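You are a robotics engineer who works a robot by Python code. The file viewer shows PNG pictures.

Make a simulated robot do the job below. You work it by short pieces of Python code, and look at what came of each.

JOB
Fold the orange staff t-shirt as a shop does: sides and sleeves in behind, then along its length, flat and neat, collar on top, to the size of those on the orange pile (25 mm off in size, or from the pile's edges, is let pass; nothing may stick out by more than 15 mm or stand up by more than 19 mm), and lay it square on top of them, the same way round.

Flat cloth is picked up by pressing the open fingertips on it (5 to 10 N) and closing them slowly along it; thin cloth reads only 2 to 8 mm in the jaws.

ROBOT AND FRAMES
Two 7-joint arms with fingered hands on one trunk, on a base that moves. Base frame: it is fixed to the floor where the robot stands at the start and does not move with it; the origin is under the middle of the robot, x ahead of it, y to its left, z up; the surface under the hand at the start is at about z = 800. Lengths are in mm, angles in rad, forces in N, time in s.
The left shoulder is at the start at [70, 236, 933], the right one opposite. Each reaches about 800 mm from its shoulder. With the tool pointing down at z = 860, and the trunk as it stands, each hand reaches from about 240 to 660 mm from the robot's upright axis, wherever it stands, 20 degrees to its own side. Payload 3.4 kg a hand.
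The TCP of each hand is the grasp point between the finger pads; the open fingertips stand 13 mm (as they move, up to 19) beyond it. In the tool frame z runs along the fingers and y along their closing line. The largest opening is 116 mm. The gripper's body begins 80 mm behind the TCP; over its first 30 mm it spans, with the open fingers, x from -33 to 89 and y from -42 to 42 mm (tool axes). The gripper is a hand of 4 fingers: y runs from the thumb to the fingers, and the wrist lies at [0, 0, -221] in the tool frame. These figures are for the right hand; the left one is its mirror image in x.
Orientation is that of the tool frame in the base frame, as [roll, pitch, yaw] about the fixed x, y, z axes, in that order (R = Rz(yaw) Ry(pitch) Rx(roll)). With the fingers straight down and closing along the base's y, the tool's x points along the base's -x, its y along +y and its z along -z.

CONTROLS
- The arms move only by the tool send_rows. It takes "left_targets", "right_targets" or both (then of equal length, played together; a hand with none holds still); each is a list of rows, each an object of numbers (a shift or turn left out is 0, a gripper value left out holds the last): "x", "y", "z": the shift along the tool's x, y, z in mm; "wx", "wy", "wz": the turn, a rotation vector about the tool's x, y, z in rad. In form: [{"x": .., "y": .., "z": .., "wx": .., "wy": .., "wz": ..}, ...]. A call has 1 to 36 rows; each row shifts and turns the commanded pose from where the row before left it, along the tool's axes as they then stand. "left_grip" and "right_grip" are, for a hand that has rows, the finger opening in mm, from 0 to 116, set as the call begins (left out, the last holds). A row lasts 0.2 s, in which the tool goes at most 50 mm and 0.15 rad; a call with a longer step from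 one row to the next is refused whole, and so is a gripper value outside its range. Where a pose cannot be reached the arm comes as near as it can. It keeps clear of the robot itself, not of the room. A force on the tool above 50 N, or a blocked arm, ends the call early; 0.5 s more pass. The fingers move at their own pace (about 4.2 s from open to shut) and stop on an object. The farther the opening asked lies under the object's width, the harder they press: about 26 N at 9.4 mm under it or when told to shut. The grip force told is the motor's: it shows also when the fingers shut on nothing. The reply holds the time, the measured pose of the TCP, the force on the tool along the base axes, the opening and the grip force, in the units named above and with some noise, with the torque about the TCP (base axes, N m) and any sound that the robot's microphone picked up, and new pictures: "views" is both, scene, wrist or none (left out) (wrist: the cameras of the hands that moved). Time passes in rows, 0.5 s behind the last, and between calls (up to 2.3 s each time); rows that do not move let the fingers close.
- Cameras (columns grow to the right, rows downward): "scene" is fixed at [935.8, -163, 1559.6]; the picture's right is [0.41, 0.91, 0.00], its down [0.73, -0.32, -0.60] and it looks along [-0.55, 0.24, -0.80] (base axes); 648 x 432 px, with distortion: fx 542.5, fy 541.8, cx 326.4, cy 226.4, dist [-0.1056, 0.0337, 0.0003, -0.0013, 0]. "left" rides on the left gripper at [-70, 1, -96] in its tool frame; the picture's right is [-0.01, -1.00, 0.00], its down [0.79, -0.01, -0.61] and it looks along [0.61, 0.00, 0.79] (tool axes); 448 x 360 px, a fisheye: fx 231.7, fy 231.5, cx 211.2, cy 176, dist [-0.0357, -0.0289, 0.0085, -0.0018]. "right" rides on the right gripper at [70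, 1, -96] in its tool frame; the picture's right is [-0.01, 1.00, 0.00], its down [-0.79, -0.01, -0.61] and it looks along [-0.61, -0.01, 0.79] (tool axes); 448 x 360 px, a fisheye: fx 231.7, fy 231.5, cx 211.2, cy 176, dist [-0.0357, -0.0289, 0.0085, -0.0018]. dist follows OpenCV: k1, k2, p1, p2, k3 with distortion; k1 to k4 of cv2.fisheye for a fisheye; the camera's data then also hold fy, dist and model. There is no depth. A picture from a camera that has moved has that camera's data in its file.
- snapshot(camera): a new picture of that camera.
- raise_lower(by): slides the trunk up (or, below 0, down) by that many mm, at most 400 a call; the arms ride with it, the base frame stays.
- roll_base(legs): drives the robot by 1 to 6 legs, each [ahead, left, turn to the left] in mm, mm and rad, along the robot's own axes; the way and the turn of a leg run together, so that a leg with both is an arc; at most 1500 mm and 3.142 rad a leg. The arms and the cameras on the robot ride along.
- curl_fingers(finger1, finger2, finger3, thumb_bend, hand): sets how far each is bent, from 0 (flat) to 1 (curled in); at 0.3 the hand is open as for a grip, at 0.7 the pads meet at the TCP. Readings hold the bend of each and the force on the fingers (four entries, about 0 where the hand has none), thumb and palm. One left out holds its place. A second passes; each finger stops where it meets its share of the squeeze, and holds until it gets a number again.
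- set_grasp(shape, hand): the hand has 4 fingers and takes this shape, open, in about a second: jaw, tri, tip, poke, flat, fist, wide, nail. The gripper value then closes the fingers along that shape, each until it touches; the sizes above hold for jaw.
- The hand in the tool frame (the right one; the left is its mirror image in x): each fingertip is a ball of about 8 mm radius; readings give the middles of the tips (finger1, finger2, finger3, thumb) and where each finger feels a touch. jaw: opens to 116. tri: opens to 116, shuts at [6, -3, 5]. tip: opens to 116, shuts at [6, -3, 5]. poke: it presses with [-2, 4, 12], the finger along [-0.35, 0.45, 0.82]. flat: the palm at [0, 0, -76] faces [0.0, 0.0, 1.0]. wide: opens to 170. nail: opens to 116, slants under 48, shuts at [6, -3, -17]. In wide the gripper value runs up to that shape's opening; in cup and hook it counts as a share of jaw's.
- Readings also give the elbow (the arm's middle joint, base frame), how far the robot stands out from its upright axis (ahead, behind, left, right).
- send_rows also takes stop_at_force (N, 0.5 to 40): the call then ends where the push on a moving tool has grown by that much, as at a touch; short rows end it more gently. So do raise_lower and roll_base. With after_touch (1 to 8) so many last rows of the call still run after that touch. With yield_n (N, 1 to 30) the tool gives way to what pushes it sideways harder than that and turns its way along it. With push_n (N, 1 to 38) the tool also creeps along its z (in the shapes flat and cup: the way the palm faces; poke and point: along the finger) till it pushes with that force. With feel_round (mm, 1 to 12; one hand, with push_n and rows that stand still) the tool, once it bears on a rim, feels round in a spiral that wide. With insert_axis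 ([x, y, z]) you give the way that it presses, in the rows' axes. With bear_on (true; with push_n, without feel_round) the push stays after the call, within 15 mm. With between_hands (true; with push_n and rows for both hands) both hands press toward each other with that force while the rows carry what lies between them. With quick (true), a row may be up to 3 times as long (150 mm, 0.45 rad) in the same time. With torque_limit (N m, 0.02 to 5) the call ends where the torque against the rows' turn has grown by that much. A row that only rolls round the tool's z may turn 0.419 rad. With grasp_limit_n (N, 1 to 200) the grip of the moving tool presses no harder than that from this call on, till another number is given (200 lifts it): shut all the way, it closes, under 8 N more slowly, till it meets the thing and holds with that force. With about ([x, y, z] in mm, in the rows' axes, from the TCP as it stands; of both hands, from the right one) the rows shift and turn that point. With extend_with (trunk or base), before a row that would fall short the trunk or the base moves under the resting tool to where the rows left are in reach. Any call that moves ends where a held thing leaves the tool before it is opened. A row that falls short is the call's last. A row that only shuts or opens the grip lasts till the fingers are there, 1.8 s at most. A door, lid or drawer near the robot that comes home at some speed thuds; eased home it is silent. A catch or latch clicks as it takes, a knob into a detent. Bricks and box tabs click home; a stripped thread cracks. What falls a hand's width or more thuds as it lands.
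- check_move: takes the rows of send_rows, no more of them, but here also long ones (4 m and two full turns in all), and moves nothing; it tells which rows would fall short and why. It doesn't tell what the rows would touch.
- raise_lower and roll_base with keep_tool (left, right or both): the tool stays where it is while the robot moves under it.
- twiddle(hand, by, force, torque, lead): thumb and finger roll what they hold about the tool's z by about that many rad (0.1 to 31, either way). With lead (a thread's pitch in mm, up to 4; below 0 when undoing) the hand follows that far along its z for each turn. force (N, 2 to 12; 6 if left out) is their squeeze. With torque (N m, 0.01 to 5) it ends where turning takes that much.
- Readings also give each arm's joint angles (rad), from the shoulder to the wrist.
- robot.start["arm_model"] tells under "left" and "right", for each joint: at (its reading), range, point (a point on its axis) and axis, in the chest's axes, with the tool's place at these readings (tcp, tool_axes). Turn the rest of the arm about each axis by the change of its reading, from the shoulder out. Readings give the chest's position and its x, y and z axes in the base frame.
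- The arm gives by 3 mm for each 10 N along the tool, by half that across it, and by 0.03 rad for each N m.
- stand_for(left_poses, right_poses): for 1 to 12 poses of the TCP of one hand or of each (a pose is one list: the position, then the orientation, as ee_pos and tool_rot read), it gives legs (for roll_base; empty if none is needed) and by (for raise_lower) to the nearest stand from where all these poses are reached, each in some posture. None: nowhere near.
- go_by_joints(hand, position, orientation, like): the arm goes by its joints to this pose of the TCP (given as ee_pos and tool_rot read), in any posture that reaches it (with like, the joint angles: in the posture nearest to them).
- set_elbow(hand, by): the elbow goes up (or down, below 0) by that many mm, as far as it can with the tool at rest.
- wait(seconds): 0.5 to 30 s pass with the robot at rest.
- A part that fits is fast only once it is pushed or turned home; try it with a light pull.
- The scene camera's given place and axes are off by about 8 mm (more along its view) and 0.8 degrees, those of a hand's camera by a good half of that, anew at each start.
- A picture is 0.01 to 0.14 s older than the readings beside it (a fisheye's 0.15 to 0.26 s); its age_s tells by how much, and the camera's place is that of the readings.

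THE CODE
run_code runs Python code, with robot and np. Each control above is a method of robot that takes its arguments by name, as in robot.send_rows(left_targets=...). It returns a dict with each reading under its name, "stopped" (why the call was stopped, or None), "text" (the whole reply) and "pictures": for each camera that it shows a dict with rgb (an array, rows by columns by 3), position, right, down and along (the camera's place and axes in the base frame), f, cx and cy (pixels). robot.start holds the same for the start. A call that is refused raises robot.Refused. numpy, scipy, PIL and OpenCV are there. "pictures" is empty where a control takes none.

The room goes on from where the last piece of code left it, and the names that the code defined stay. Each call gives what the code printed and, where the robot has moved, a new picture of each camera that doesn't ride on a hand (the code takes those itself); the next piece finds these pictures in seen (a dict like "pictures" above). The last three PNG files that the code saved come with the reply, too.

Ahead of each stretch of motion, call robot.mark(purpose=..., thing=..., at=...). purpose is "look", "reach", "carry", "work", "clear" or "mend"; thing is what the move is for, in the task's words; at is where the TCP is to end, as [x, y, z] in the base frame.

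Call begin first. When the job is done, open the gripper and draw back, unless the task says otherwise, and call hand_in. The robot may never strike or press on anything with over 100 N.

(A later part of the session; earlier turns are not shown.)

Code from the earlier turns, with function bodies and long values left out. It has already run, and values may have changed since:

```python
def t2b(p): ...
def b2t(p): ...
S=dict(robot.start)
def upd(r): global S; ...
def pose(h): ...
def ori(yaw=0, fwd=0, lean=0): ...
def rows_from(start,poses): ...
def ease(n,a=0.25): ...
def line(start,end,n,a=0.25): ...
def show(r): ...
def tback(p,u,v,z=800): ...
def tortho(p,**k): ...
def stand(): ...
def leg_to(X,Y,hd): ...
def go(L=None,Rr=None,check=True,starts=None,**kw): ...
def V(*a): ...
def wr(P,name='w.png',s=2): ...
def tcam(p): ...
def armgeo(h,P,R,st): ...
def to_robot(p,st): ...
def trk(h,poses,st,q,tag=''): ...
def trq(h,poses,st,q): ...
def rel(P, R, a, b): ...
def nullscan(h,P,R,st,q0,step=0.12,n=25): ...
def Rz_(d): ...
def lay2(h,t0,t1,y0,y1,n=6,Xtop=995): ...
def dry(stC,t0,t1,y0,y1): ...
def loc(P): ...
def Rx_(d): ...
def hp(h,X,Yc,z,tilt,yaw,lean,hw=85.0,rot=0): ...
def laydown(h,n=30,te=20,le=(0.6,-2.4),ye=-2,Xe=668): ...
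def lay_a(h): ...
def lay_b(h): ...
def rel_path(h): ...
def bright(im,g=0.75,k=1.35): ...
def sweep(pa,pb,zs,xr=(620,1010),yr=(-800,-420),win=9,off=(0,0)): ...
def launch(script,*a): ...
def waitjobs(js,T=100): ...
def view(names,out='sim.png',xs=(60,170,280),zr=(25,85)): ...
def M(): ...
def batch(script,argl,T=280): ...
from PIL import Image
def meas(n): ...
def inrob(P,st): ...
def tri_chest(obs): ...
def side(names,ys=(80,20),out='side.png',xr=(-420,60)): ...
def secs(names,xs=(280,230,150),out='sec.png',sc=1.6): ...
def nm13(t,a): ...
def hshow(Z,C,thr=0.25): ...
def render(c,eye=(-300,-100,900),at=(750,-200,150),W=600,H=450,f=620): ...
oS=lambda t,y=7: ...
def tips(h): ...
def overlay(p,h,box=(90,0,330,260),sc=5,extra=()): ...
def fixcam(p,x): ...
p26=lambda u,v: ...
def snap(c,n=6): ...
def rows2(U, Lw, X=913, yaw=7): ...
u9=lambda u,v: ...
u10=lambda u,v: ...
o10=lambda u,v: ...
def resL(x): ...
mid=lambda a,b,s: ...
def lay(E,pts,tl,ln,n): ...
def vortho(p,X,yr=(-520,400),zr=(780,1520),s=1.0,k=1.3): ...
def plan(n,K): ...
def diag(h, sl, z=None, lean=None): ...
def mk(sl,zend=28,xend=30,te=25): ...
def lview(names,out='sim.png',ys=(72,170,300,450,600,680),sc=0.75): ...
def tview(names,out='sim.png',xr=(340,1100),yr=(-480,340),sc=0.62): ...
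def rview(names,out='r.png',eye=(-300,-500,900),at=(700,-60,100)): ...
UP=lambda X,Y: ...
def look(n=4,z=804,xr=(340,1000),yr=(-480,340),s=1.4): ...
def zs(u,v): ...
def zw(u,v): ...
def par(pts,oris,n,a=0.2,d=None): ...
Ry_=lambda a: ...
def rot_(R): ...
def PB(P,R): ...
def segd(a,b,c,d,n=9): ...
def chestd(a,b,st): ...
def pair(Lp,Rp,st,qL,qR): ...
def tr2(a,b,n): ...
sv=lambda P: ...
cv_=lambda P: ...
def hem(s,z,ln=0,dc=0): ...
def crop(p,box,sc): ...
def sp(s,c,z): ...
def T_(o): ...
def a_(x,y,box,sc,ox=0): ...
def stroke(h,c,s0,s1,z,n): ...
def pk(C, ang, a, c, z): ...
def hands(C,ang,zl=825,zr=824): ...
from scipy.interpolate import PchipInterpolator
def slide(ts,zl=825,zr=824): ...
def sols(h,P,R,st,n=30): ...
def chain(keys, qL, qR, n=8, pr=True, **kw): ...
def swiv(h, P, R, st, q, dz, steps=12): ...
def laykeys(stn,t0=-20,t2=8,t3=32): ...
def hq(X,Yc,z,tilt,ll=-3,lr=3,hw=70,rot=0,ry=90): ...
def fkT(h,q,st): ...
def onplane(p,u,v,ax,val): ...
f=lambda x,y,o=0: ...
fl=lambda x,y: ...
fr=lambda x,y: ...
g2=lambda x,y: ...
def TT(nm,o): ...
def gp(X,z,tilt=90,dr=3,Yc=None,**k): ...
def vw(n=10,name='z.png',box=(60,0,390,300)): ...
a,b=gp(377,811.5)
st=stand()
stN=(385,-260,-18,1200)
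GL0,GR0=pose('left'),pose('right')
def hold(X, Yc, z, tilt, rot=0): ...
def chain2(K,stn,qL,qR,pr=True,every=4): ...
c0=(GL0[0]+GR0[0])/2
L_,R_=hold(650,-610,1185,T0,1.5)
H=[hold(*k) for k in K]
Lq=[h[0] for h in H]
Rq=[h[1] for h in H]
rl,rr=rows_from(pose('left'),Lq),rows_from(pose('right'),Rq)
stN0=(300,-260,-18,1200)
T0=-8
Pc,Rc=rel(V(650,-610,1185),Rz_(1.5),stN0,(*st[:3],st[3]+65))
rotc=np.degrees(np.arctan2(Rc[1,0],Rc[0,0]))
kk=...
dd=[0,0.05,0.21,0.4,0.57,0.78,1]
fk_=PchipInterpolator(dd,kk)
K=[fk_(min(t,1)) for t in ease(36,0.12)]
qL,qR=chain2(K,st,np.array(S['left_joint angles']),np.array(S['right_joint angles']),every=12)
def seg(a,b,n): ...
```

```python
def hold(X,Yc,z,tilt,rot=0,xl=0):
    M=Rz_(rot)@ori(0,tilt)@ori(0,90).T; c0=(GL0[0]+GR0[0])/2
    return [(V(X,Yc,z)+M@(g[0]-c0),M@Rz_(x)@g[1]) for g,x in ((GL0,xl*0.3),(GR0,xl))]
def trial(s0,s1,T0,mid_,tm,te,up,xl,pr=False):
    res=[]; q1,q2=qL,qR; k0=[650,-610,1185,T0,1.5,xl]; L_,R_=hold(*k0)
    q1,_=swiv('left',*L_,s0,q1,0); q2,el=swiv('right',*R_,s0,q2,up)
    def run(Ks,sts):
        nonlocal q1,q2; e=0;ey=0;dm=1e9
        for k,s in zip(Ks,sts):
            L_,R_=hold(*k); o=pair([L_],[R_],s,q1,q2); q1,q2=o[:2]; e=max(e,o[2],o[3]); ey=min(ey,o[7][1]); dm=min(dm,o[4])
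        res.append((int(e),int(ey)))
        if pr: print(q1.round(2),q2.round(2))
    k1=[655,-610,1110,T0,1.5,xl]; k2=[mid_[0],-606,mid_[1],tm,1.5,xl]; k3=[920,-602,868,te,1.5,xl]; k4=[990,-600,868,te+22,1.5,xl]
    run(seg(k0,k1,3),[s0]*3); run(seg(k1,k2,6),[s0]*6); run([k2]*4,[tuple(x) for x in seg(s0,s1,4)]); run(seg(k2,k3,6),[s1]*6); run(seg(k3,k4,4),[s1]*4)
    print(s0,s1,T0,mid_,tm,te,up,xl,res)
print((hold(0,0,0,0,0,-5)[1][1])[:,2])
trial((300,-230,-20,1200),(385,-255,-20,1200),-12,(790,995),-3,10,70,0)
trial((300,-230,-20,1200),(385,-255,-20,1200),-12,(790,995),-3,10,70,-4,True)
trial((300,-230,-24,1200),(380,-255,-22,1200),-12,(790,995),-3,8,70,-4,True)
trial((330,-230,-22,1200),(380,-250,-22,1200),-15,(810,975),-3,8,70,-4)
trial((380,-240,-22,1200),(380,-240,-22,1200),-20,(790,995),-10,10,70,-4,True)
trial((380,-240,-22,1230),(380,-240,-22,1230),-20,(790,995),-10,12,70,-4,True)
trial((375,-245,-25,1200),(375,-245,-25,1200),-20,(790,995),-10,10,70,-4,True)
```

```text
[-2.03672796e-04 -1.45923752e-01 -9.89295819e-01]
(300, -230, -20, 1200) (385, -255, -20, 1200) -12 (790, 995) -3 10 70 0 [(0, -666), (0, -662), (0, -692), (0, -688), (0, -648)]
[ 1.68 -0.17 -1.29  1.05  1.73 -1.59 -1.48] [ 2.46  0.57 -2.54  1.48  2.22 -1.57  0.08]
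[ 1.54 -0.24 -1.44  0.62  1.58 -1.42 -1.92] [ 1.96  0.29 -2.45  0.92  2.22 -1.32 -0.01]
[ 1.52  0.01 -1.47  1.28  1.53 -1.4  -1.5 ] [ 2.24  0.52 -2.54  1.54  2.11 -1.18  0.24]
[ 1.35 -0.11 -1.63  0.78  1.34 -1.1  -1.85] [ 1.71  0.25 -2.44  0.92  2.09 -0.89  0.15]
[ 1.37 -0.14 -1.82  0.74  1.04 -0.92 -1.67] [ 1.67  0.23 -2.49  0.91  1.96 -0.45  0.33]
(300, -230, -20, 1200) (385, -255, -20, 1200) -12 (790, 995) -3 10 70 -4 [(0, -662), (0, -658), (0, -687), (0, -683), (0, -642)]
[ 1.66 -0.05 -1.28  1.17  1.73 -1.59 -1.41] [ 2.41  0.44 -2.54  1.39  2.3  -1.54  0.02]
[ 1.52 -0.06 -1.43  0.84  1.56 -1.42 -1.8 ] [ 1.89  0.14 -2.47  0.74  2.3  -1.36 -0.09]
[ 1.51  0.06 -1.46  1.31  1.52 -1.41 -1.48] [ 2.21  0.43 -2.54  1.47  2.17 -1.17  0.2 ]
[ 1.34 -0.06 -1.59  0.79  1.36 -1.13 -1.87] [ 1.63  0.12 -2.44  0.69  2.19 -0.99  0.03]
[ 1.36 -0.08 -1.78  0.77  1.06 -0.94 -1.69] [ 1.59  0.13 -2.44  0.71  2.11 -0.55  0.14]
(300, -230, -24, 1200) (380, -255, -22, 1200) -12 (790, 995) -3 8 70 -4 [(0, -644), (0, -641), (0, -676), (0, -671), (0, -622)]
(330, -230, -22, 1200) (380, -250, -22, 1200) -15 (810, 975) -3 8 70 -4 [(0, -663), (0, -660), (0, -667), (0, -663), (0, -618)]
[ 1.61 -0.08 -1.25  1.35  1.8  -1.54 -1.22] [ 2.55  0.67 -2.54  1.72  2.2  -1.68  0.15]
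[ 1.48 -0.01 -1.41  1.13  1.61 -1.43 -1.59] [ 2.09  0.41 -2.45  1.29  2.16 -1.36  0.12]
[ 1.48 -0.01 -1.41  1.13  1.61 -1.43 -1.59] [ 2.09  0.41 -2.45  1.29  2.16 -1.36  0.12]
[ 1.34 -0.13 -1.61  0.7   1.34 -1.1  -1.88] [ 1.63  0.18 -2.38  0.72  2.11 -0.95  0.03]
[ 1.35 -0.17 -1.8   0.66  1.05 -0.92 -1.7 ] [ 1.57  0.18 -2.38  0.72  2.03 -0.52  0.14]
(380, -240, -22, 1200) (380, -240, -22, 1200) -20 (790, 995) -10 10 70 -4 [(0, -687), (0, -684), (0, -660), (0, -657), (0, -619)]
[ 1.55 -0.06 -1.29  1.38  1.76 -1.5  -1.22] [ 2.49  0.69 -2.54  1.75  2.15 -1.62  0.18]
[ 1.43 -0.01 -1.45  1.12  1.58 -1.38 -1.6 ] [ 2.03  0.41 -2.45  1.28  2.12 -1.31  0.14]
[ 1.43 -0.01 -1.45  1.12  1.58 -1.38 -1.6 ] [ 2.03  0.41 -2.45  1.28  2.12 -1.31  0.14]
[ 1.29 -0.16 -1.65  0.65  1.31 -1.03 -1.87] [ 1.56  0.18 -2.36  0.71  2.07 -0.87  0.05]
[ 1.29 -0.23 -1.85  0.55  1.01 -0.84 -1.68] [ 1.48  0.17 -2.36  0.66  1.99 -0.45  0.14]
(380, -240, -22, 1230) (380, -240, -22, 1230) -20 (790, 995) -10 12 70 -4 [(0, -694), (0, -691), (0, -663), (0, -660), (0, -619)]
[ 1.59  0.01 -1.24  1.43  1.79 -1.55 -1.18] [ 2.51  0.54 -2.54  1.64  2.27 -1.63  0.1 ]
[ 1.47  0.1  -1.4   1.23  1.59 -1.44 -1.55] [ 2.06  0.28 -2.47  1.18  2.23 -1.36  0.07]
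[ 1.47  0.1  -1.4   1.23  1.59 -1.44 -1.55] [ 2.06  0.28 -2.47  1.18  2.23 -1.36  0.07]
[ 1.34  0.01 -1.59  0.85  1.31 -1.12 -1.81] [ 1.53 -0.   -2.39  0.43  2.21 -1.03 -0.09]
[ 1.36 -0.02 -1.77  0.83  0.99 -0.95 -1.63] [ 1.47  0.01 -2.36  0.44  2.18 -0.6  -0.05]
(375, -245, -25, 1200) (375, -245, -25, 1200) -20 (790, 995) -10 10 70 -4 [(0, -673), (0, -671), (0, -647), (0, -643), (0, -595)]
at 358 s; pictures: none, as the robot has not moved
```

```python
stN=(378,-243,-22,1200); T0=-20
trial(stN,stN,T0,(790,995),-10,10,60,0); trial(stN,stN,T0,(790,995),-10,10,0,0)
Pc,Rc=rel(V(650,-610,1185),Rz_(1.5),stN,(*st[:3],st[3]+65)); rotc=np.degrees(np.arctan2(Rc[1,0],Rc[0,0])); print(Pc,rotc)
kk=np.array([[*c0,90,0],[c0[0]-1.5,c0[1],838,88,0],[398,c0[1],935,70,0],[418,c0[1],1045,50,0],[402,c0[1]-8,1116,28,0.5],[285,-355,1124,4,6],[Pc[0],Pc[1],Pc[2]-65,T0,rotc]])
dd=[0,0.05,0.2,0.38,0.54,0.77,1]
fk_=PchipInterpolator(dd,kk); K=[fk_(min(t,1)) for t in ease(36,0.14)]
qL,qR=chain2(K,st,np.array(S['left_joint angles']),np.array(S['right_joint angles']),every=9)
H=[hold(*k) for k in K]; Lq=[h[0] for h in H]; Rq=[h[1] for h in H]
robot.mark(purpose='carry',thing='orange staff t-shirt',at=t2b(Rq[-1][0]).tolist())
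r=go(Lq,Rq)
P65=look(8,808,(280,720),(-440,-40),1)
```

```text
(378, -243, -22, 1200) (378, -243, -22, 1200) -20 (790, 995) -10 10 60 0 [(0, -693), (0, -690), (0, -666), (0, -662), (0, -623)]
(378, -243, -22, 1200) (378, -243, -22, 1200) -20 (790, 995) -10 10 0 0 [(0, -716), (0, -713), (0, -682), (0, -677), (0, -629)]
[ 140.73206886 -519.76297771 1184.9       ] 12.133464944418634
[399, -237, 941, 69, 0] e 0 0 arm 141 ch 131 [ 1.22  0.95 -1.6   2.17 -0.01 -1.18 -1.47] [ 1.16  0.34 -1.5   1.75 -0.01 -1.28  1.43] [ 132.  176. 1073.] [  60. -568. 1031.]
[408, -242, 1107, 33, 0] e 0 0 arm 141 ch 116 [ 1.72  0.77 -1.28  1.74  1.32 -1.5  -2.05] [ 1.62  0.07 -1.11  1.21  0.95 -1.68  0.79] [ 166.  132. 1176.] [ 101. -502. 1161.]
[273, -367, 1124, 2, 7] e 0 0 arm 141 ch 134 [ 1.8   0.33 -1.21  1.48  1.75 -1.79 -1.6 ] [ 1.88  0.45 -1.36  1.33  1.71 -1.98  0.61] [ 190.   17. 1207.] [  52. -595. 1220.]
[141, -520, 1120, -20, 12] e 0 0 arm 141 ch 95 [ 1.78 -0.14 -1.18  1.19  1.93 -1.66 -1.23] [ 2.49  0.76 -2.25  1.56  2.18 -1.98  0.17] [ 165. -108. 1203.] [ -62. -654. 1293.]
stopped: None t 366.6
left T [ 126.6 -451.  1121. ] z_t [-0.28 -0.29 -0.92] y_t [-0.92 -0.2   0.34] F [ 0.9  0.4 -0.6] w 0.0 gf 12.3 elb [ 160. -105. 1204.] q [1.789, -0.131, -1.189, 1.201, 1.93, -1.658, -1.237]
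right T [ 155.1 -590.  1116.2] z_t [-0.32 -0.12 -0.94] y_t [ 0.92  0.2  -0.34] F [ 0.2 -0.6 -0.4] w 0.0 gf 26.6 elb [ -63. -661. 1283.] q [2.429, 0.794, -2.159, 1.562, 2.15, -2.009, 0.202]
base T [-194.3 -209.2] -11.4 chest z 1135.4 out [540.0, 260.0, 290.0, 490.0]
at 367 s; pictures: scene, w.png, s.png, a.png
```

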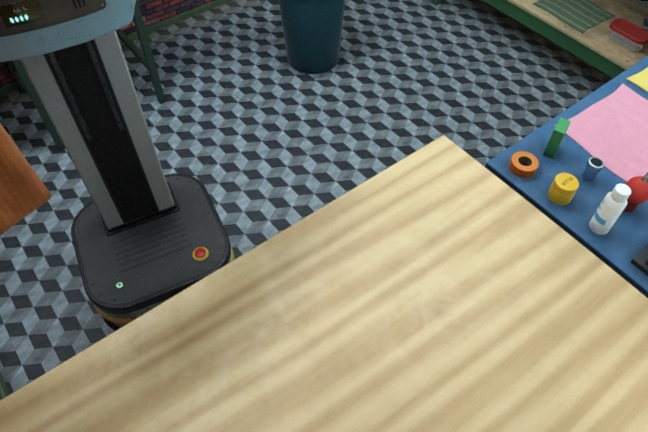

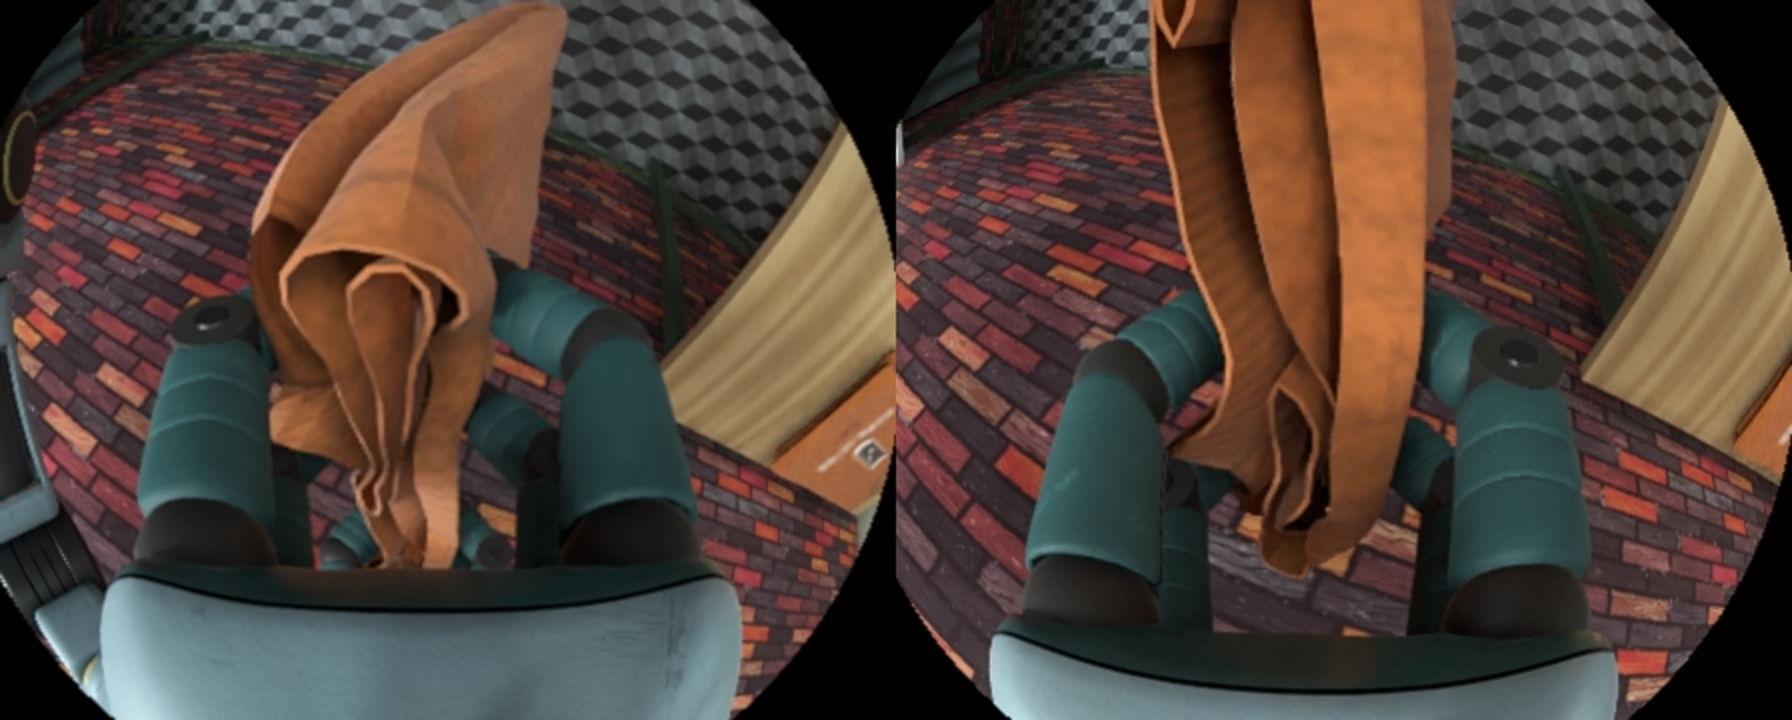

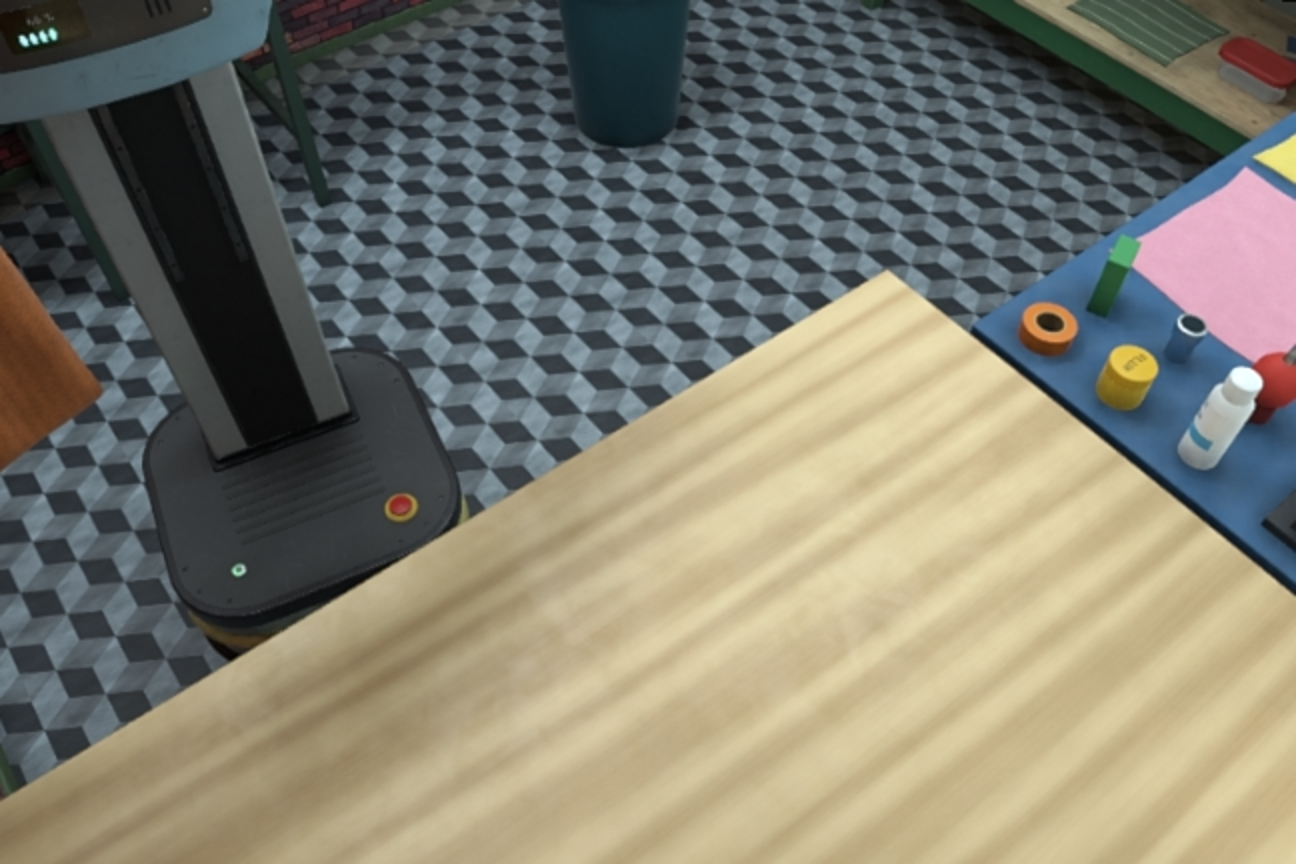

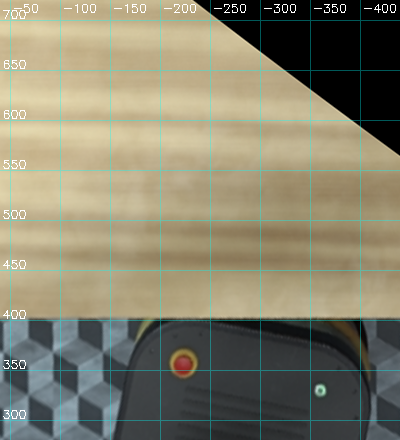

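```python
TT('fold corner L',[(P65['scene'],50.5,195.5),(P65['left'],282,5)])
print(tips('left').round(),tips('right').round())
robot.mark(purpose='carry',thing='orange staff t-shirt',at=t2b(V(652,-680,1181)).tolist())
r=upd(robot.set_elbow(hand='right',by=45)); show(r)
r=upd(robot.raise_lower(by=60)); show(r)
st=stand(); print('elbow at the pile stand',rel(b2t(S['right_elbow']),np.eye(3),st,(*stN[:3],st[3]))[0].round(), [rel(*pose(h),st,(*stN[:3],st[3]))[0].round() for h in('left','right')])
print(leg_to(*stN[:3]))
```

```text
fold corner L [ 118.6 -383.6  850.1] [1.9, 1.9]
[[ 108. -438. 1115.]
 [ 120. -473. 1122.]
 [ 135. -470. 1118.]
 [ 126. -435. 1111.]] [[ 159. -570. 1107.]
 [ 166. -608. 1109.]
 [ 150. -612. 1113.]
 [ 142. -573. 1113.]]
stopped: None t 368.1
left T [ 126.2 -451.6 1120.8] z_t [-0.28 -0.29 -0.92] y_t [-0.92 -0.2   0.34] F [ 0.8 -0.3 -0.6] w 0.0 gf 11.4 elb [ 160. -106. 1204.] q [1.791, -0.134, -1.189, 1.197, 1.932, -1.66, -1.237]
right T [ 155.5 -590.5 1116. ] z_t [-0.32 -0.12 -0.94] y_t [ 0.92  0.2  -0.34] F [ 0.1 -0.2  0. ] w 0.0 gf 26.0 elb [ -75. -626. 1328.] q [2.653, 0.627, -2.525, 1.557, 2.342, -1.843, 0.056]
base T [-194.3 -209.2] -11.4 chest z 1134.5 out [540.0, 260.0, 290.0, 460.0]
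stopped: None t 369.5
left T [ 126.9 -450.9 1180.5] z_t [-0.28 -0.29 -0.92] y_t [-0.92 -0.2   0.34] F [ 1.   0.2 -0.6] w 0.0 gf 12.0 elb [ 160. -105. 1263.] q [1.787, -0.131, -1.187, 1.201, 1.927, -1.66, -1.236]
right T [ 155.7 -590.5 1175.6] z_t [-0.32 -0.12 -0.94] y_t [ 0.92  0.2  -0.34] F [-0.5 -0.2 -0.3] w 0.0 gf 26.2 elb [ -75. -626. 1388.] q [2.653, 0.627, -2.527, 1.559, 2.34, -1.84, 0.058]
base T [-194.3 -209.2] -11.4 chest z 1195.1 out [540.0, 260.0, 290.0, 460.0]
elbow at the pile stand [ 418. -675. 1388.] [array([ 649., -540., 1180.]), array([ 652., -682., 1176.])]
[558.721765772329, 132.06762961065184, -0.18558897417550096]
at 369 s; pictures: scene
```

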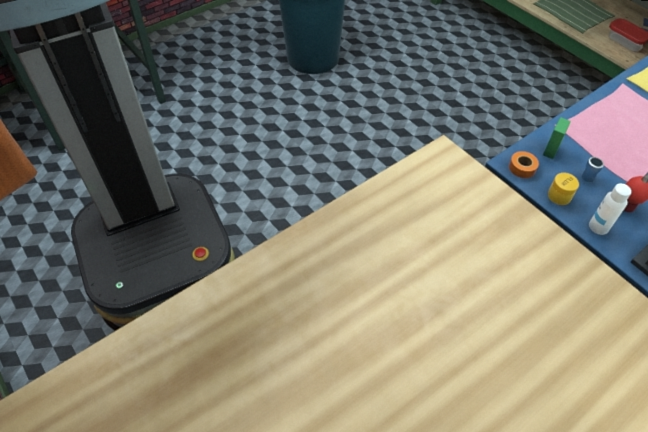

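```python
r=upd(robot.roll_base(legs=[leg_to(*stN[:3])])); show(r)
P66={c:snap(c,10) for c in('left','right')}
for v in P66.values(): v['rgb']=v['rgb'].astype(np.uint8)
wr(P66,'w.png',2)
tortho(P66['left'],z=837,xr=(600,1060),yr=(-800,-420),s=2,grid=25,name='l.png')
tortho(P66['right'],z=837,xr=(600,1060),yr=(-800,-420),s=2,grid=25,name='r.png')
```

```text
stopped: None t 374.1
left T [ 651.  -538.4 1180.7] z_t [-0.33 -0.23 -0.92] y_t [-0.94 -0.02  0.34] F [ 0.8  0.1 -0.5] w 0.0 gf 11.4 elb [ 748. -205. 1263.] q [1.787, -0.133, -1.185, 1.199, 1.929, -1.662, -1.236]
right T [ 653.4 -680.3 1175.9] z_t [-0.34 -0.06 -0.94] y_t [ 0.94  0.03 -0.34] F [ 0.  -0.3 -0.2] w 0.0 gf 26.2 elb [ 419. -674. 1388.] q [2.653, 0.627, -2.525, 1.559, 2.34, -1.841, 0.058]
base T [ 377.4 -245.7] -22.1 chest z 1194.9 out [540.0, 260.0, 290.0, 460.0]
at 375 s; pictures: scene, w.png, l.png, r.png
```

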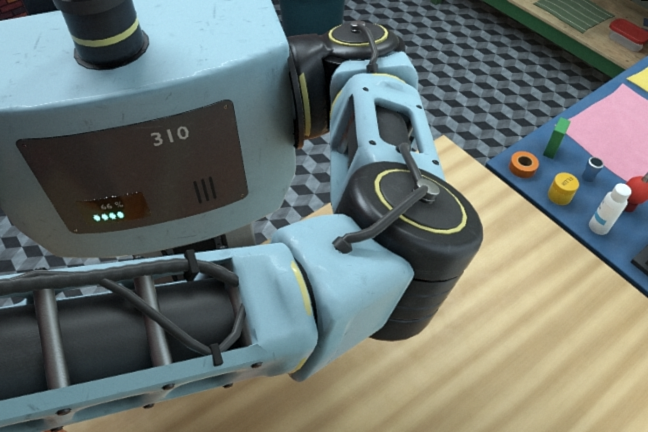

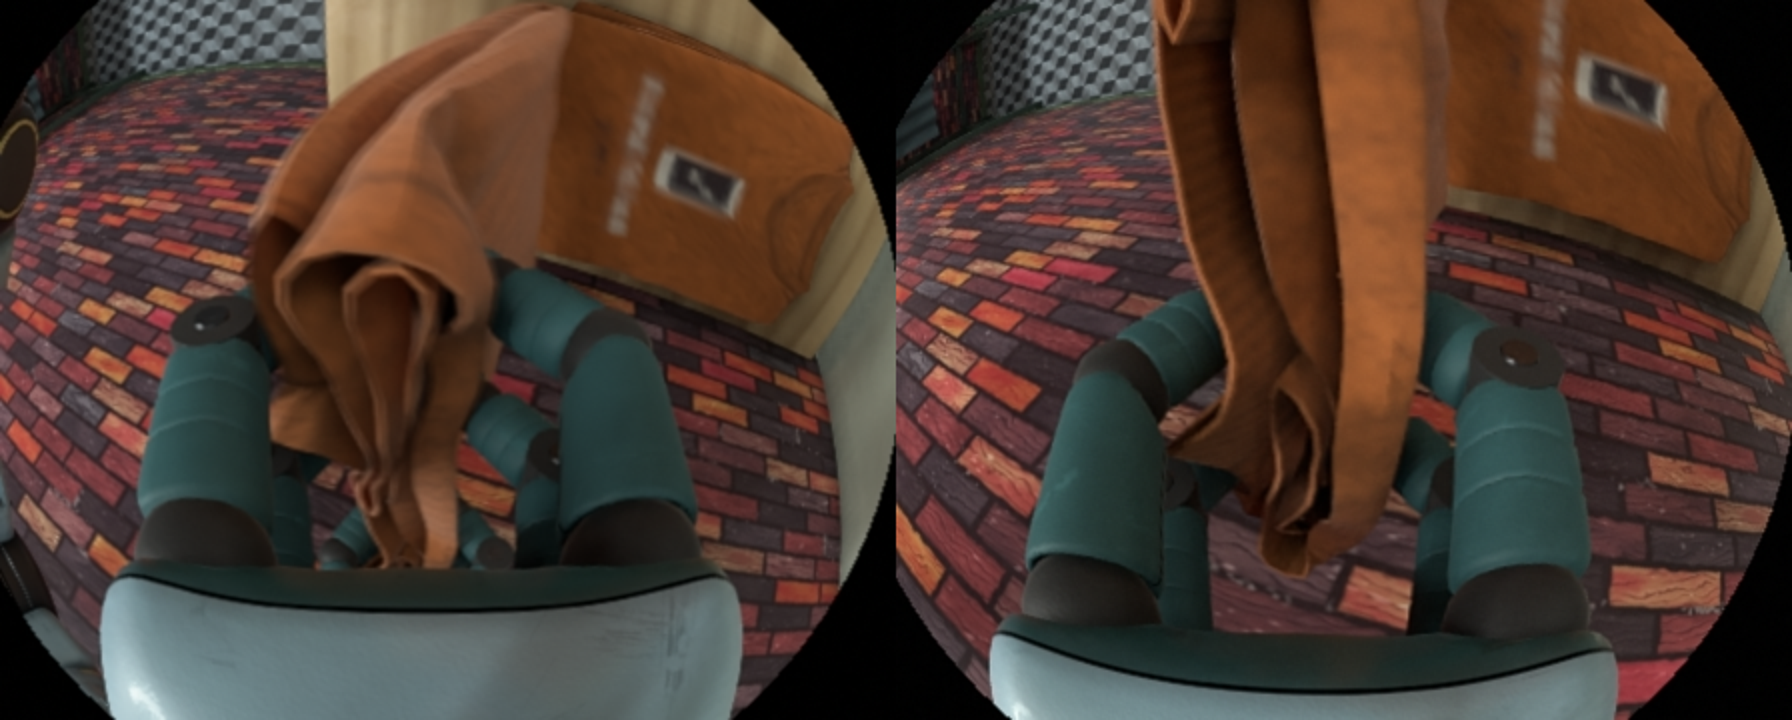

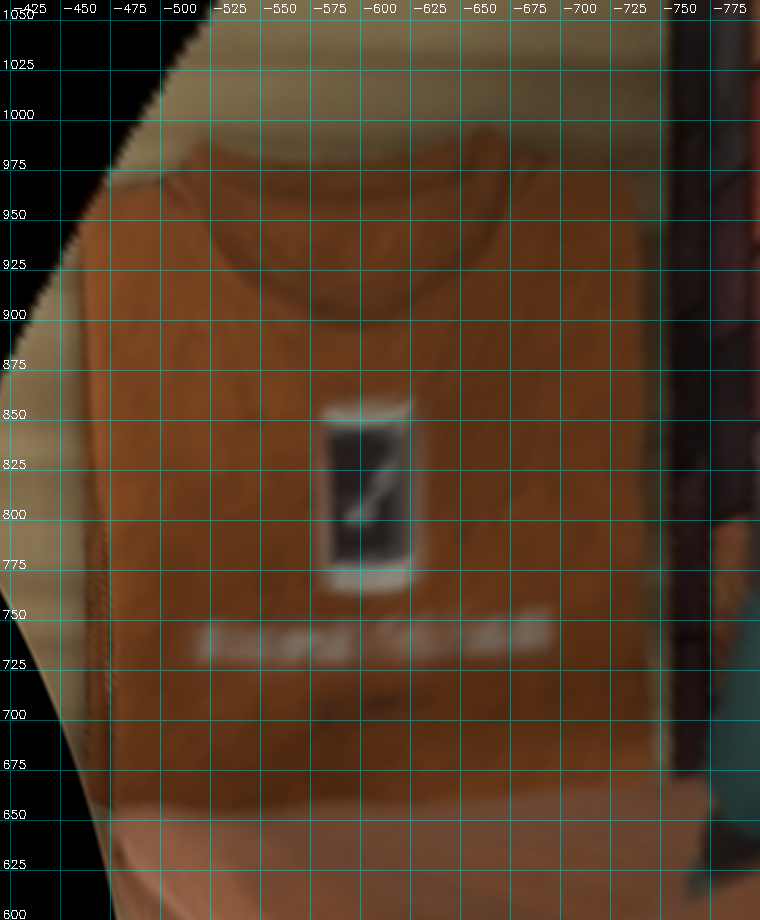

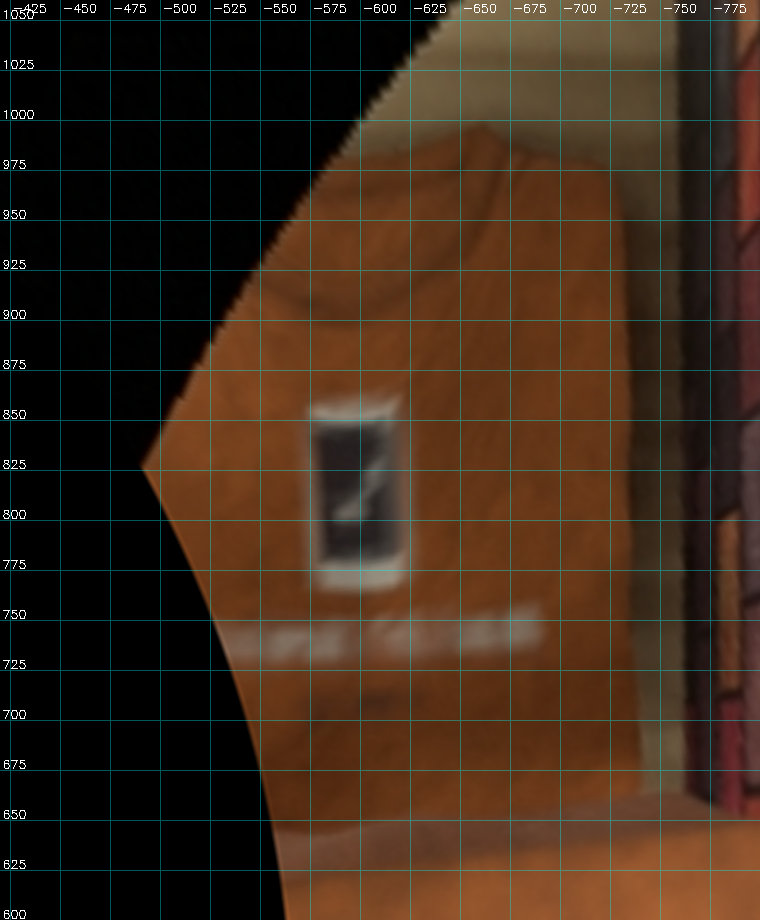

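```python
P66={c:snap(c,14) for c in('left','right')}
a=crop(P66['left'],(215,0,335,160),6); b=crop(P66['right'],(235,0,355,160),6)
Image.fromarray(np.hstack([a,b]).astype(np.uint8)).save('z.png')
for v in P66.values(): v['rgb']=v['rgb'].astype(np.uint8)
print(tcam(P66['left'])['position'].round(),tcam(P66['right'])['position'].round(),tips('left').round(),tips('right').round())
```

```text
[ 677. -446. 1262.] [ 685. -600. 1265.] [[ 635. -522. 1175.]
 [ 639. -559. 1182.]
 [ 656. -559. 1178.]
 [ 653. -521. 1170.]] [[ 661. -661. 1167.]
 [ 661. -700. 1169.]
 [ 644. -700. 1173.]
 [ 644. -662. 1172.]]
at 375 s; pictures: z.png
```

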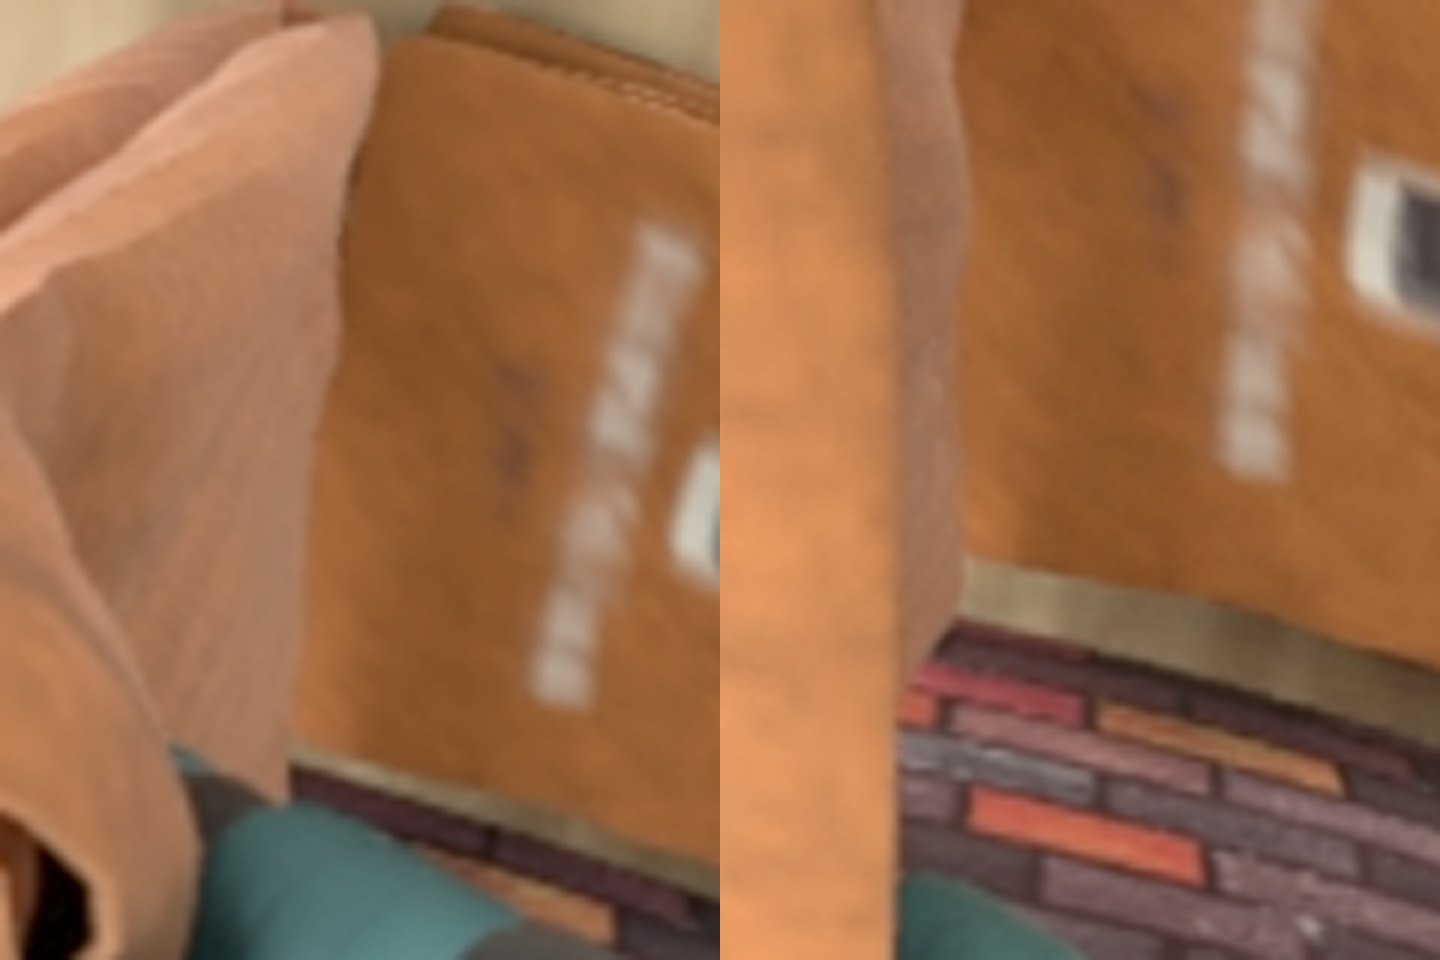

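```python
fL=lambda x,y:(215+x/6-0.42,y/6-0.42); fR=lambda x,y:(235+(x-720)/6-0.42,y/6-0.42)
TT('fold R corner',[(P66['left'],*fL(288,803)),(P66['right'],*fR(960,615))])
TT('text end',[(P66['left'],*fL(560,705)),(P66['right'],*fR(1255,478))])
TT('print corner',[(P66['left'],*fL(675,565)),(P66['right'],*fR(1352,300))])
for z in (895,910):
    print(z,[tback(P66['left'],*fL(*p),z).round() for p in[(365,15),(378,60),(280,0),(338,300),(310,500),(288,803)]],[tback(P66['right'],*fR(*p),z).round() for p in[(955,50),(972,200),(962,500),(960,615)]])
print('pile',[tback(P66['left'],*fL(*p),z).round() for p,z in[((425,37),830),((378,55),835),((442,6),812),((345,220),835),((715,125),835)]])
```

```text
fold R corner [ 664.5 -749.   870.1] [1.5, 1.5]
text end [ 746.  -688.3  850.3] [0.9, 0.9]
print corner [ 766.6 -623.8  848. ] [0.2, 0.2]
895 [array([ 643., -471.,  895.]), array([ 648., -483.,  895.]), array([ 622., -471.,  895.]), array([ 648., -556.,  895.]), array([ 650., -619.,  895.]), array([ 664., -730.,  895.])] [array([ 649., -578.,  895.]), array([ 656., -620.,  895.]), array([ 663., -706.,  895.]), array([ 667., -740.,  895.])]
910 [array([ 645., -470.,  910.]), array([ 649., -481.,  910.]), array([ 624., -470.,  910.]), array([ 649., -551.,  910.]), array([ 651., -612.,  910.]), array([ 664., -718.,  910.])] [array([ 650., -578.,  910.]), array([ 657., -619.,  910.]), array([ 664., -701.,  910.]), array([ 668., -734.,  910.])]
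pile [array([ 656., -478.,  830.]), array([ 643., -487.,  835.]), array([ 659., -466.,  812.]), array([ 641., -546.,  835.]), array([ 744., -476.,  835.])]
at 375 s; pictures: none, as the robot has not moved
```

```python
st=stand(); cc=(pose('left')[0]+pose('right')[0])/2; print(cc)
kk=np.array([[*cc,-20,1.2],[654,-609,1145,-20,-0.5],[656,-609,1129,-20,-1],[672,-609,1117,-19,-1],[704,-608.5,1097,-17,-0.5],[739,-608,1068,-14,0],[801,-606,1008,-9,1]])
dd=np.r_[0,np.cumsum(np.linalg.norm(np.diff(kk[:,:3],axis=0),axis=1)*np.array([1,1.6,1.6,1.2,1,1]))]; dd/=dd[-1]
fk_=PchipInterpolator(dd,kk); K=[fk_(min(t,1)) for t in ease(20,0.15)]
chain2(K,st,np.array(S['left_joint angles']),np.array(S['right_joint angles']),every=5)
H=[hold(*k) for k in K]
robot.mark(purpose='carry',thing='orange staff t-shirt',at=t2b(V(925,-672,868)).tolist())
r=go([h[0] for h in H],[h[1] for h in H])
P67={c:snap(c,10) for c in('left','right')}
for v in P67.values(): v['rgb']=v['rgb'].astype(np.uint8)
wr(P67,'w.png',2)
tortho(P67['left'],z=845,xr=(600,1060),yr=(-800,-420),s=2,grid=25,name='l.png')
```

```text
[ 652.19113712 -609.3275151  1178.3       ]
[656, -609, 1131, -20, -1] e 0 0 arm 141 ch 102 [ 1.68 -0.09 -1.24  1.27  1.89 -1.6  -1.29] [ 2.58  0.66 -2.54  1.64  2.3  -1.74  0.14] [ 762. -203. 1235.] [ 428. -689. 1374.]
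[702, -609, 1098, -17, -1] e 0 0 arm 141 ch 106 [ 1.64 -0.05 -1.3   1.23  1.82 -1.58 -1.4 ] [ 2.43  0.57 -2.5   1.51  2.29 -1.63  0.12] [ 769. -195. 1223.] [ 467. -681. 1362.]
[762, -607, 1047, -12, 0] e 0 0 arm 141 ch 109 [ 1.59 -0.02 -1.38  1.15  1.73 -1.52 -1.54] [ 2.24  0.47 -2.47  1.34  2.27 -1.48  0.09] [ 774. -188. 1206.] [ 513. -671. 1334.]
[801, -606, 1008, -9, 1] e 0 0 arm 141 ch 109 [ 1.54 -0.01 -1.43  1.08  1.66 -1.46 -1.63] [ 2.09  0.38 -2.45  1.19  2.26 -1.39  0.05] [ 775. -187. 1192.] [ 543. -661. 1307.]
stopped: None t 379.3
left T [ 799.2 -535.7 1010.3] z_t [-0.16 -0.23 -0.96] y_t [-0.99 -0.02  0.17] F [ 0.5 -0.4 -0.5] w 0.0 gf 12.1 elb [ 770. -185. 1189.] q [1.532, -0.024, -1.403, 1.07, 1.635, -1.48, -1.635]
right T [ 801.8 -676.5 1005.7] z_t [-0.16 -0.06 -0.99] y_t [ 0.99  0.02 -0.16] F [-0.2 -0.8  0.4] w 0.0 gf 26.0 elb [ 532. -684. 1273.] q [1.95, 0.517, -2.126, 1.199, 1.977, -1.538, 0.147]
base T [ 377.4 -245.8] -22.1 chest z 1195.0 out [640.0, 260.0, 290.0, 430.0]
at 380 s; pictures: scene, w.png, l.png
```

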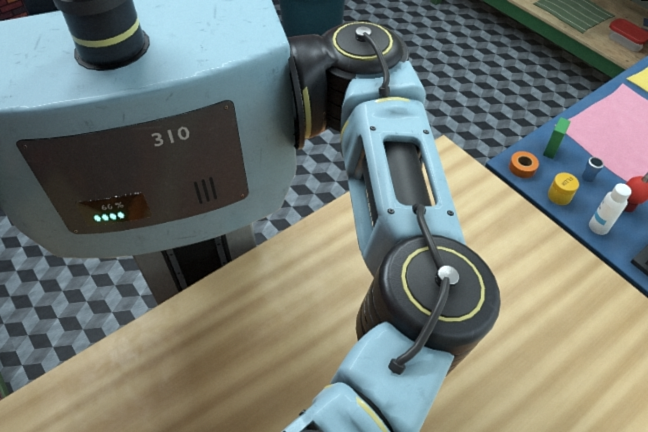

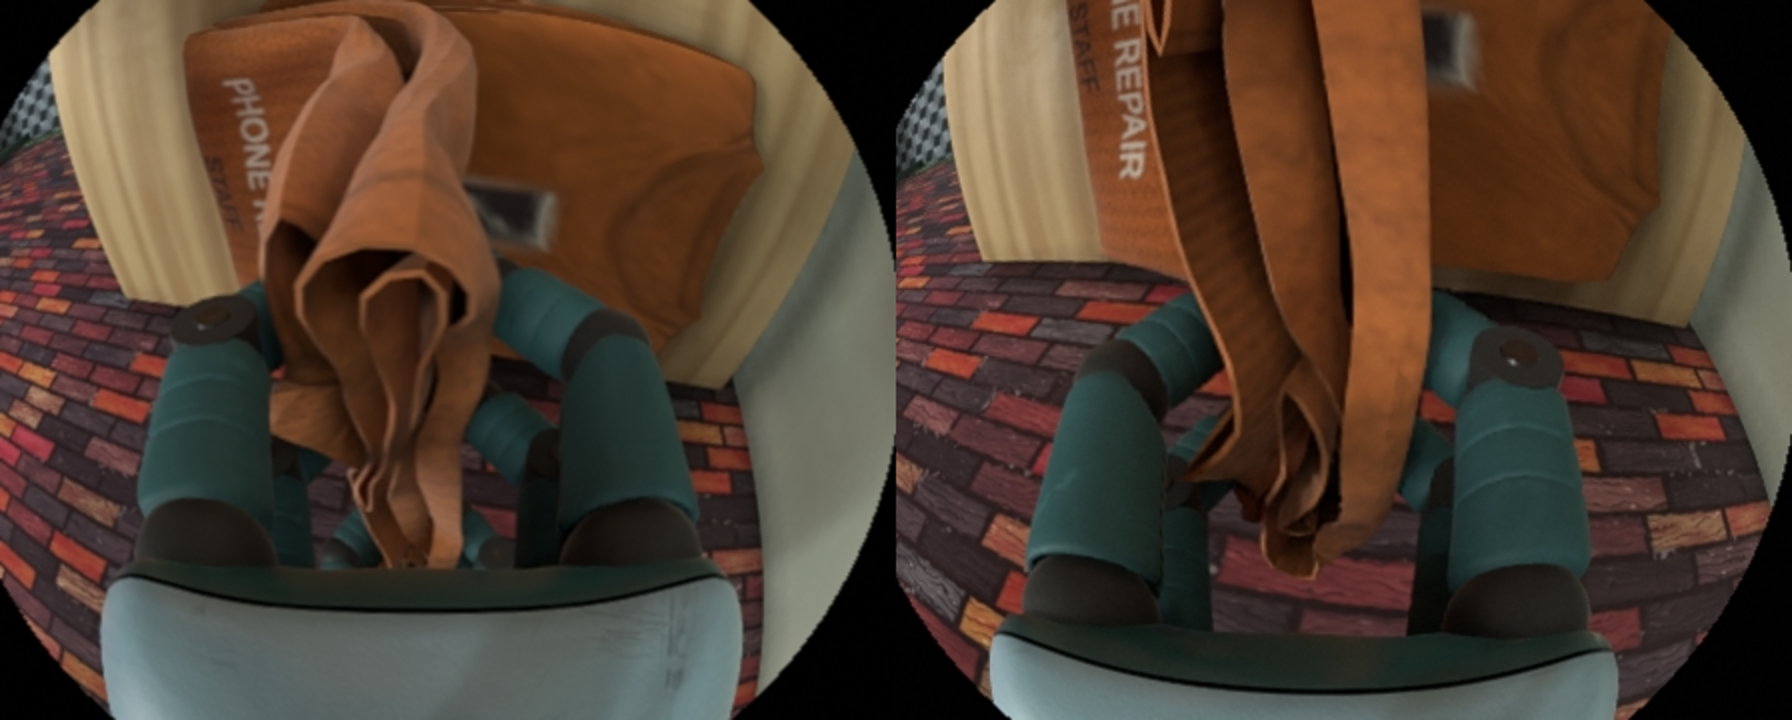

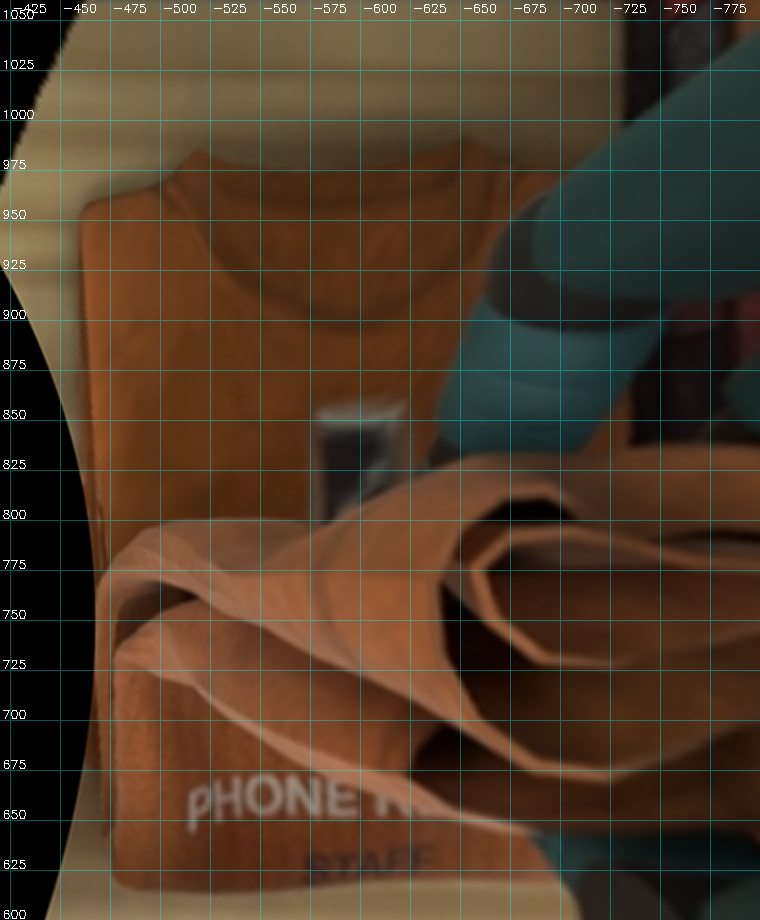

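```python
P67={c:snap(c,16) for c in('left','right')}
a=crop(P67['left'],(75,0,175,150),7); b=crop(P67['right'],(60,0,160,150),7)
Image.fromarray(np.hstack([a,b]).astype(np.uint8)).save('z.png')
for v in P67.values(): v['rgb']=v['rgb'].astype(np.uint8)
print(tcam(P67['left'])['position'].round(),tcam(P67['right'])['position'].round())
tortho(P67['right'],z=860,xr=(580,800),yr=(-780,-540),s=3,grid=20,name='r.png')
tortho(P67['left'],z=860,xr=(580,800),yr=(-780,-440),s=3,grid=20,name='l.png')
```

```text
[ 811. -444. 1095.] [ 818. -596. 1098.]
at 381 s; pictures: z.png, r.png, l.png
```

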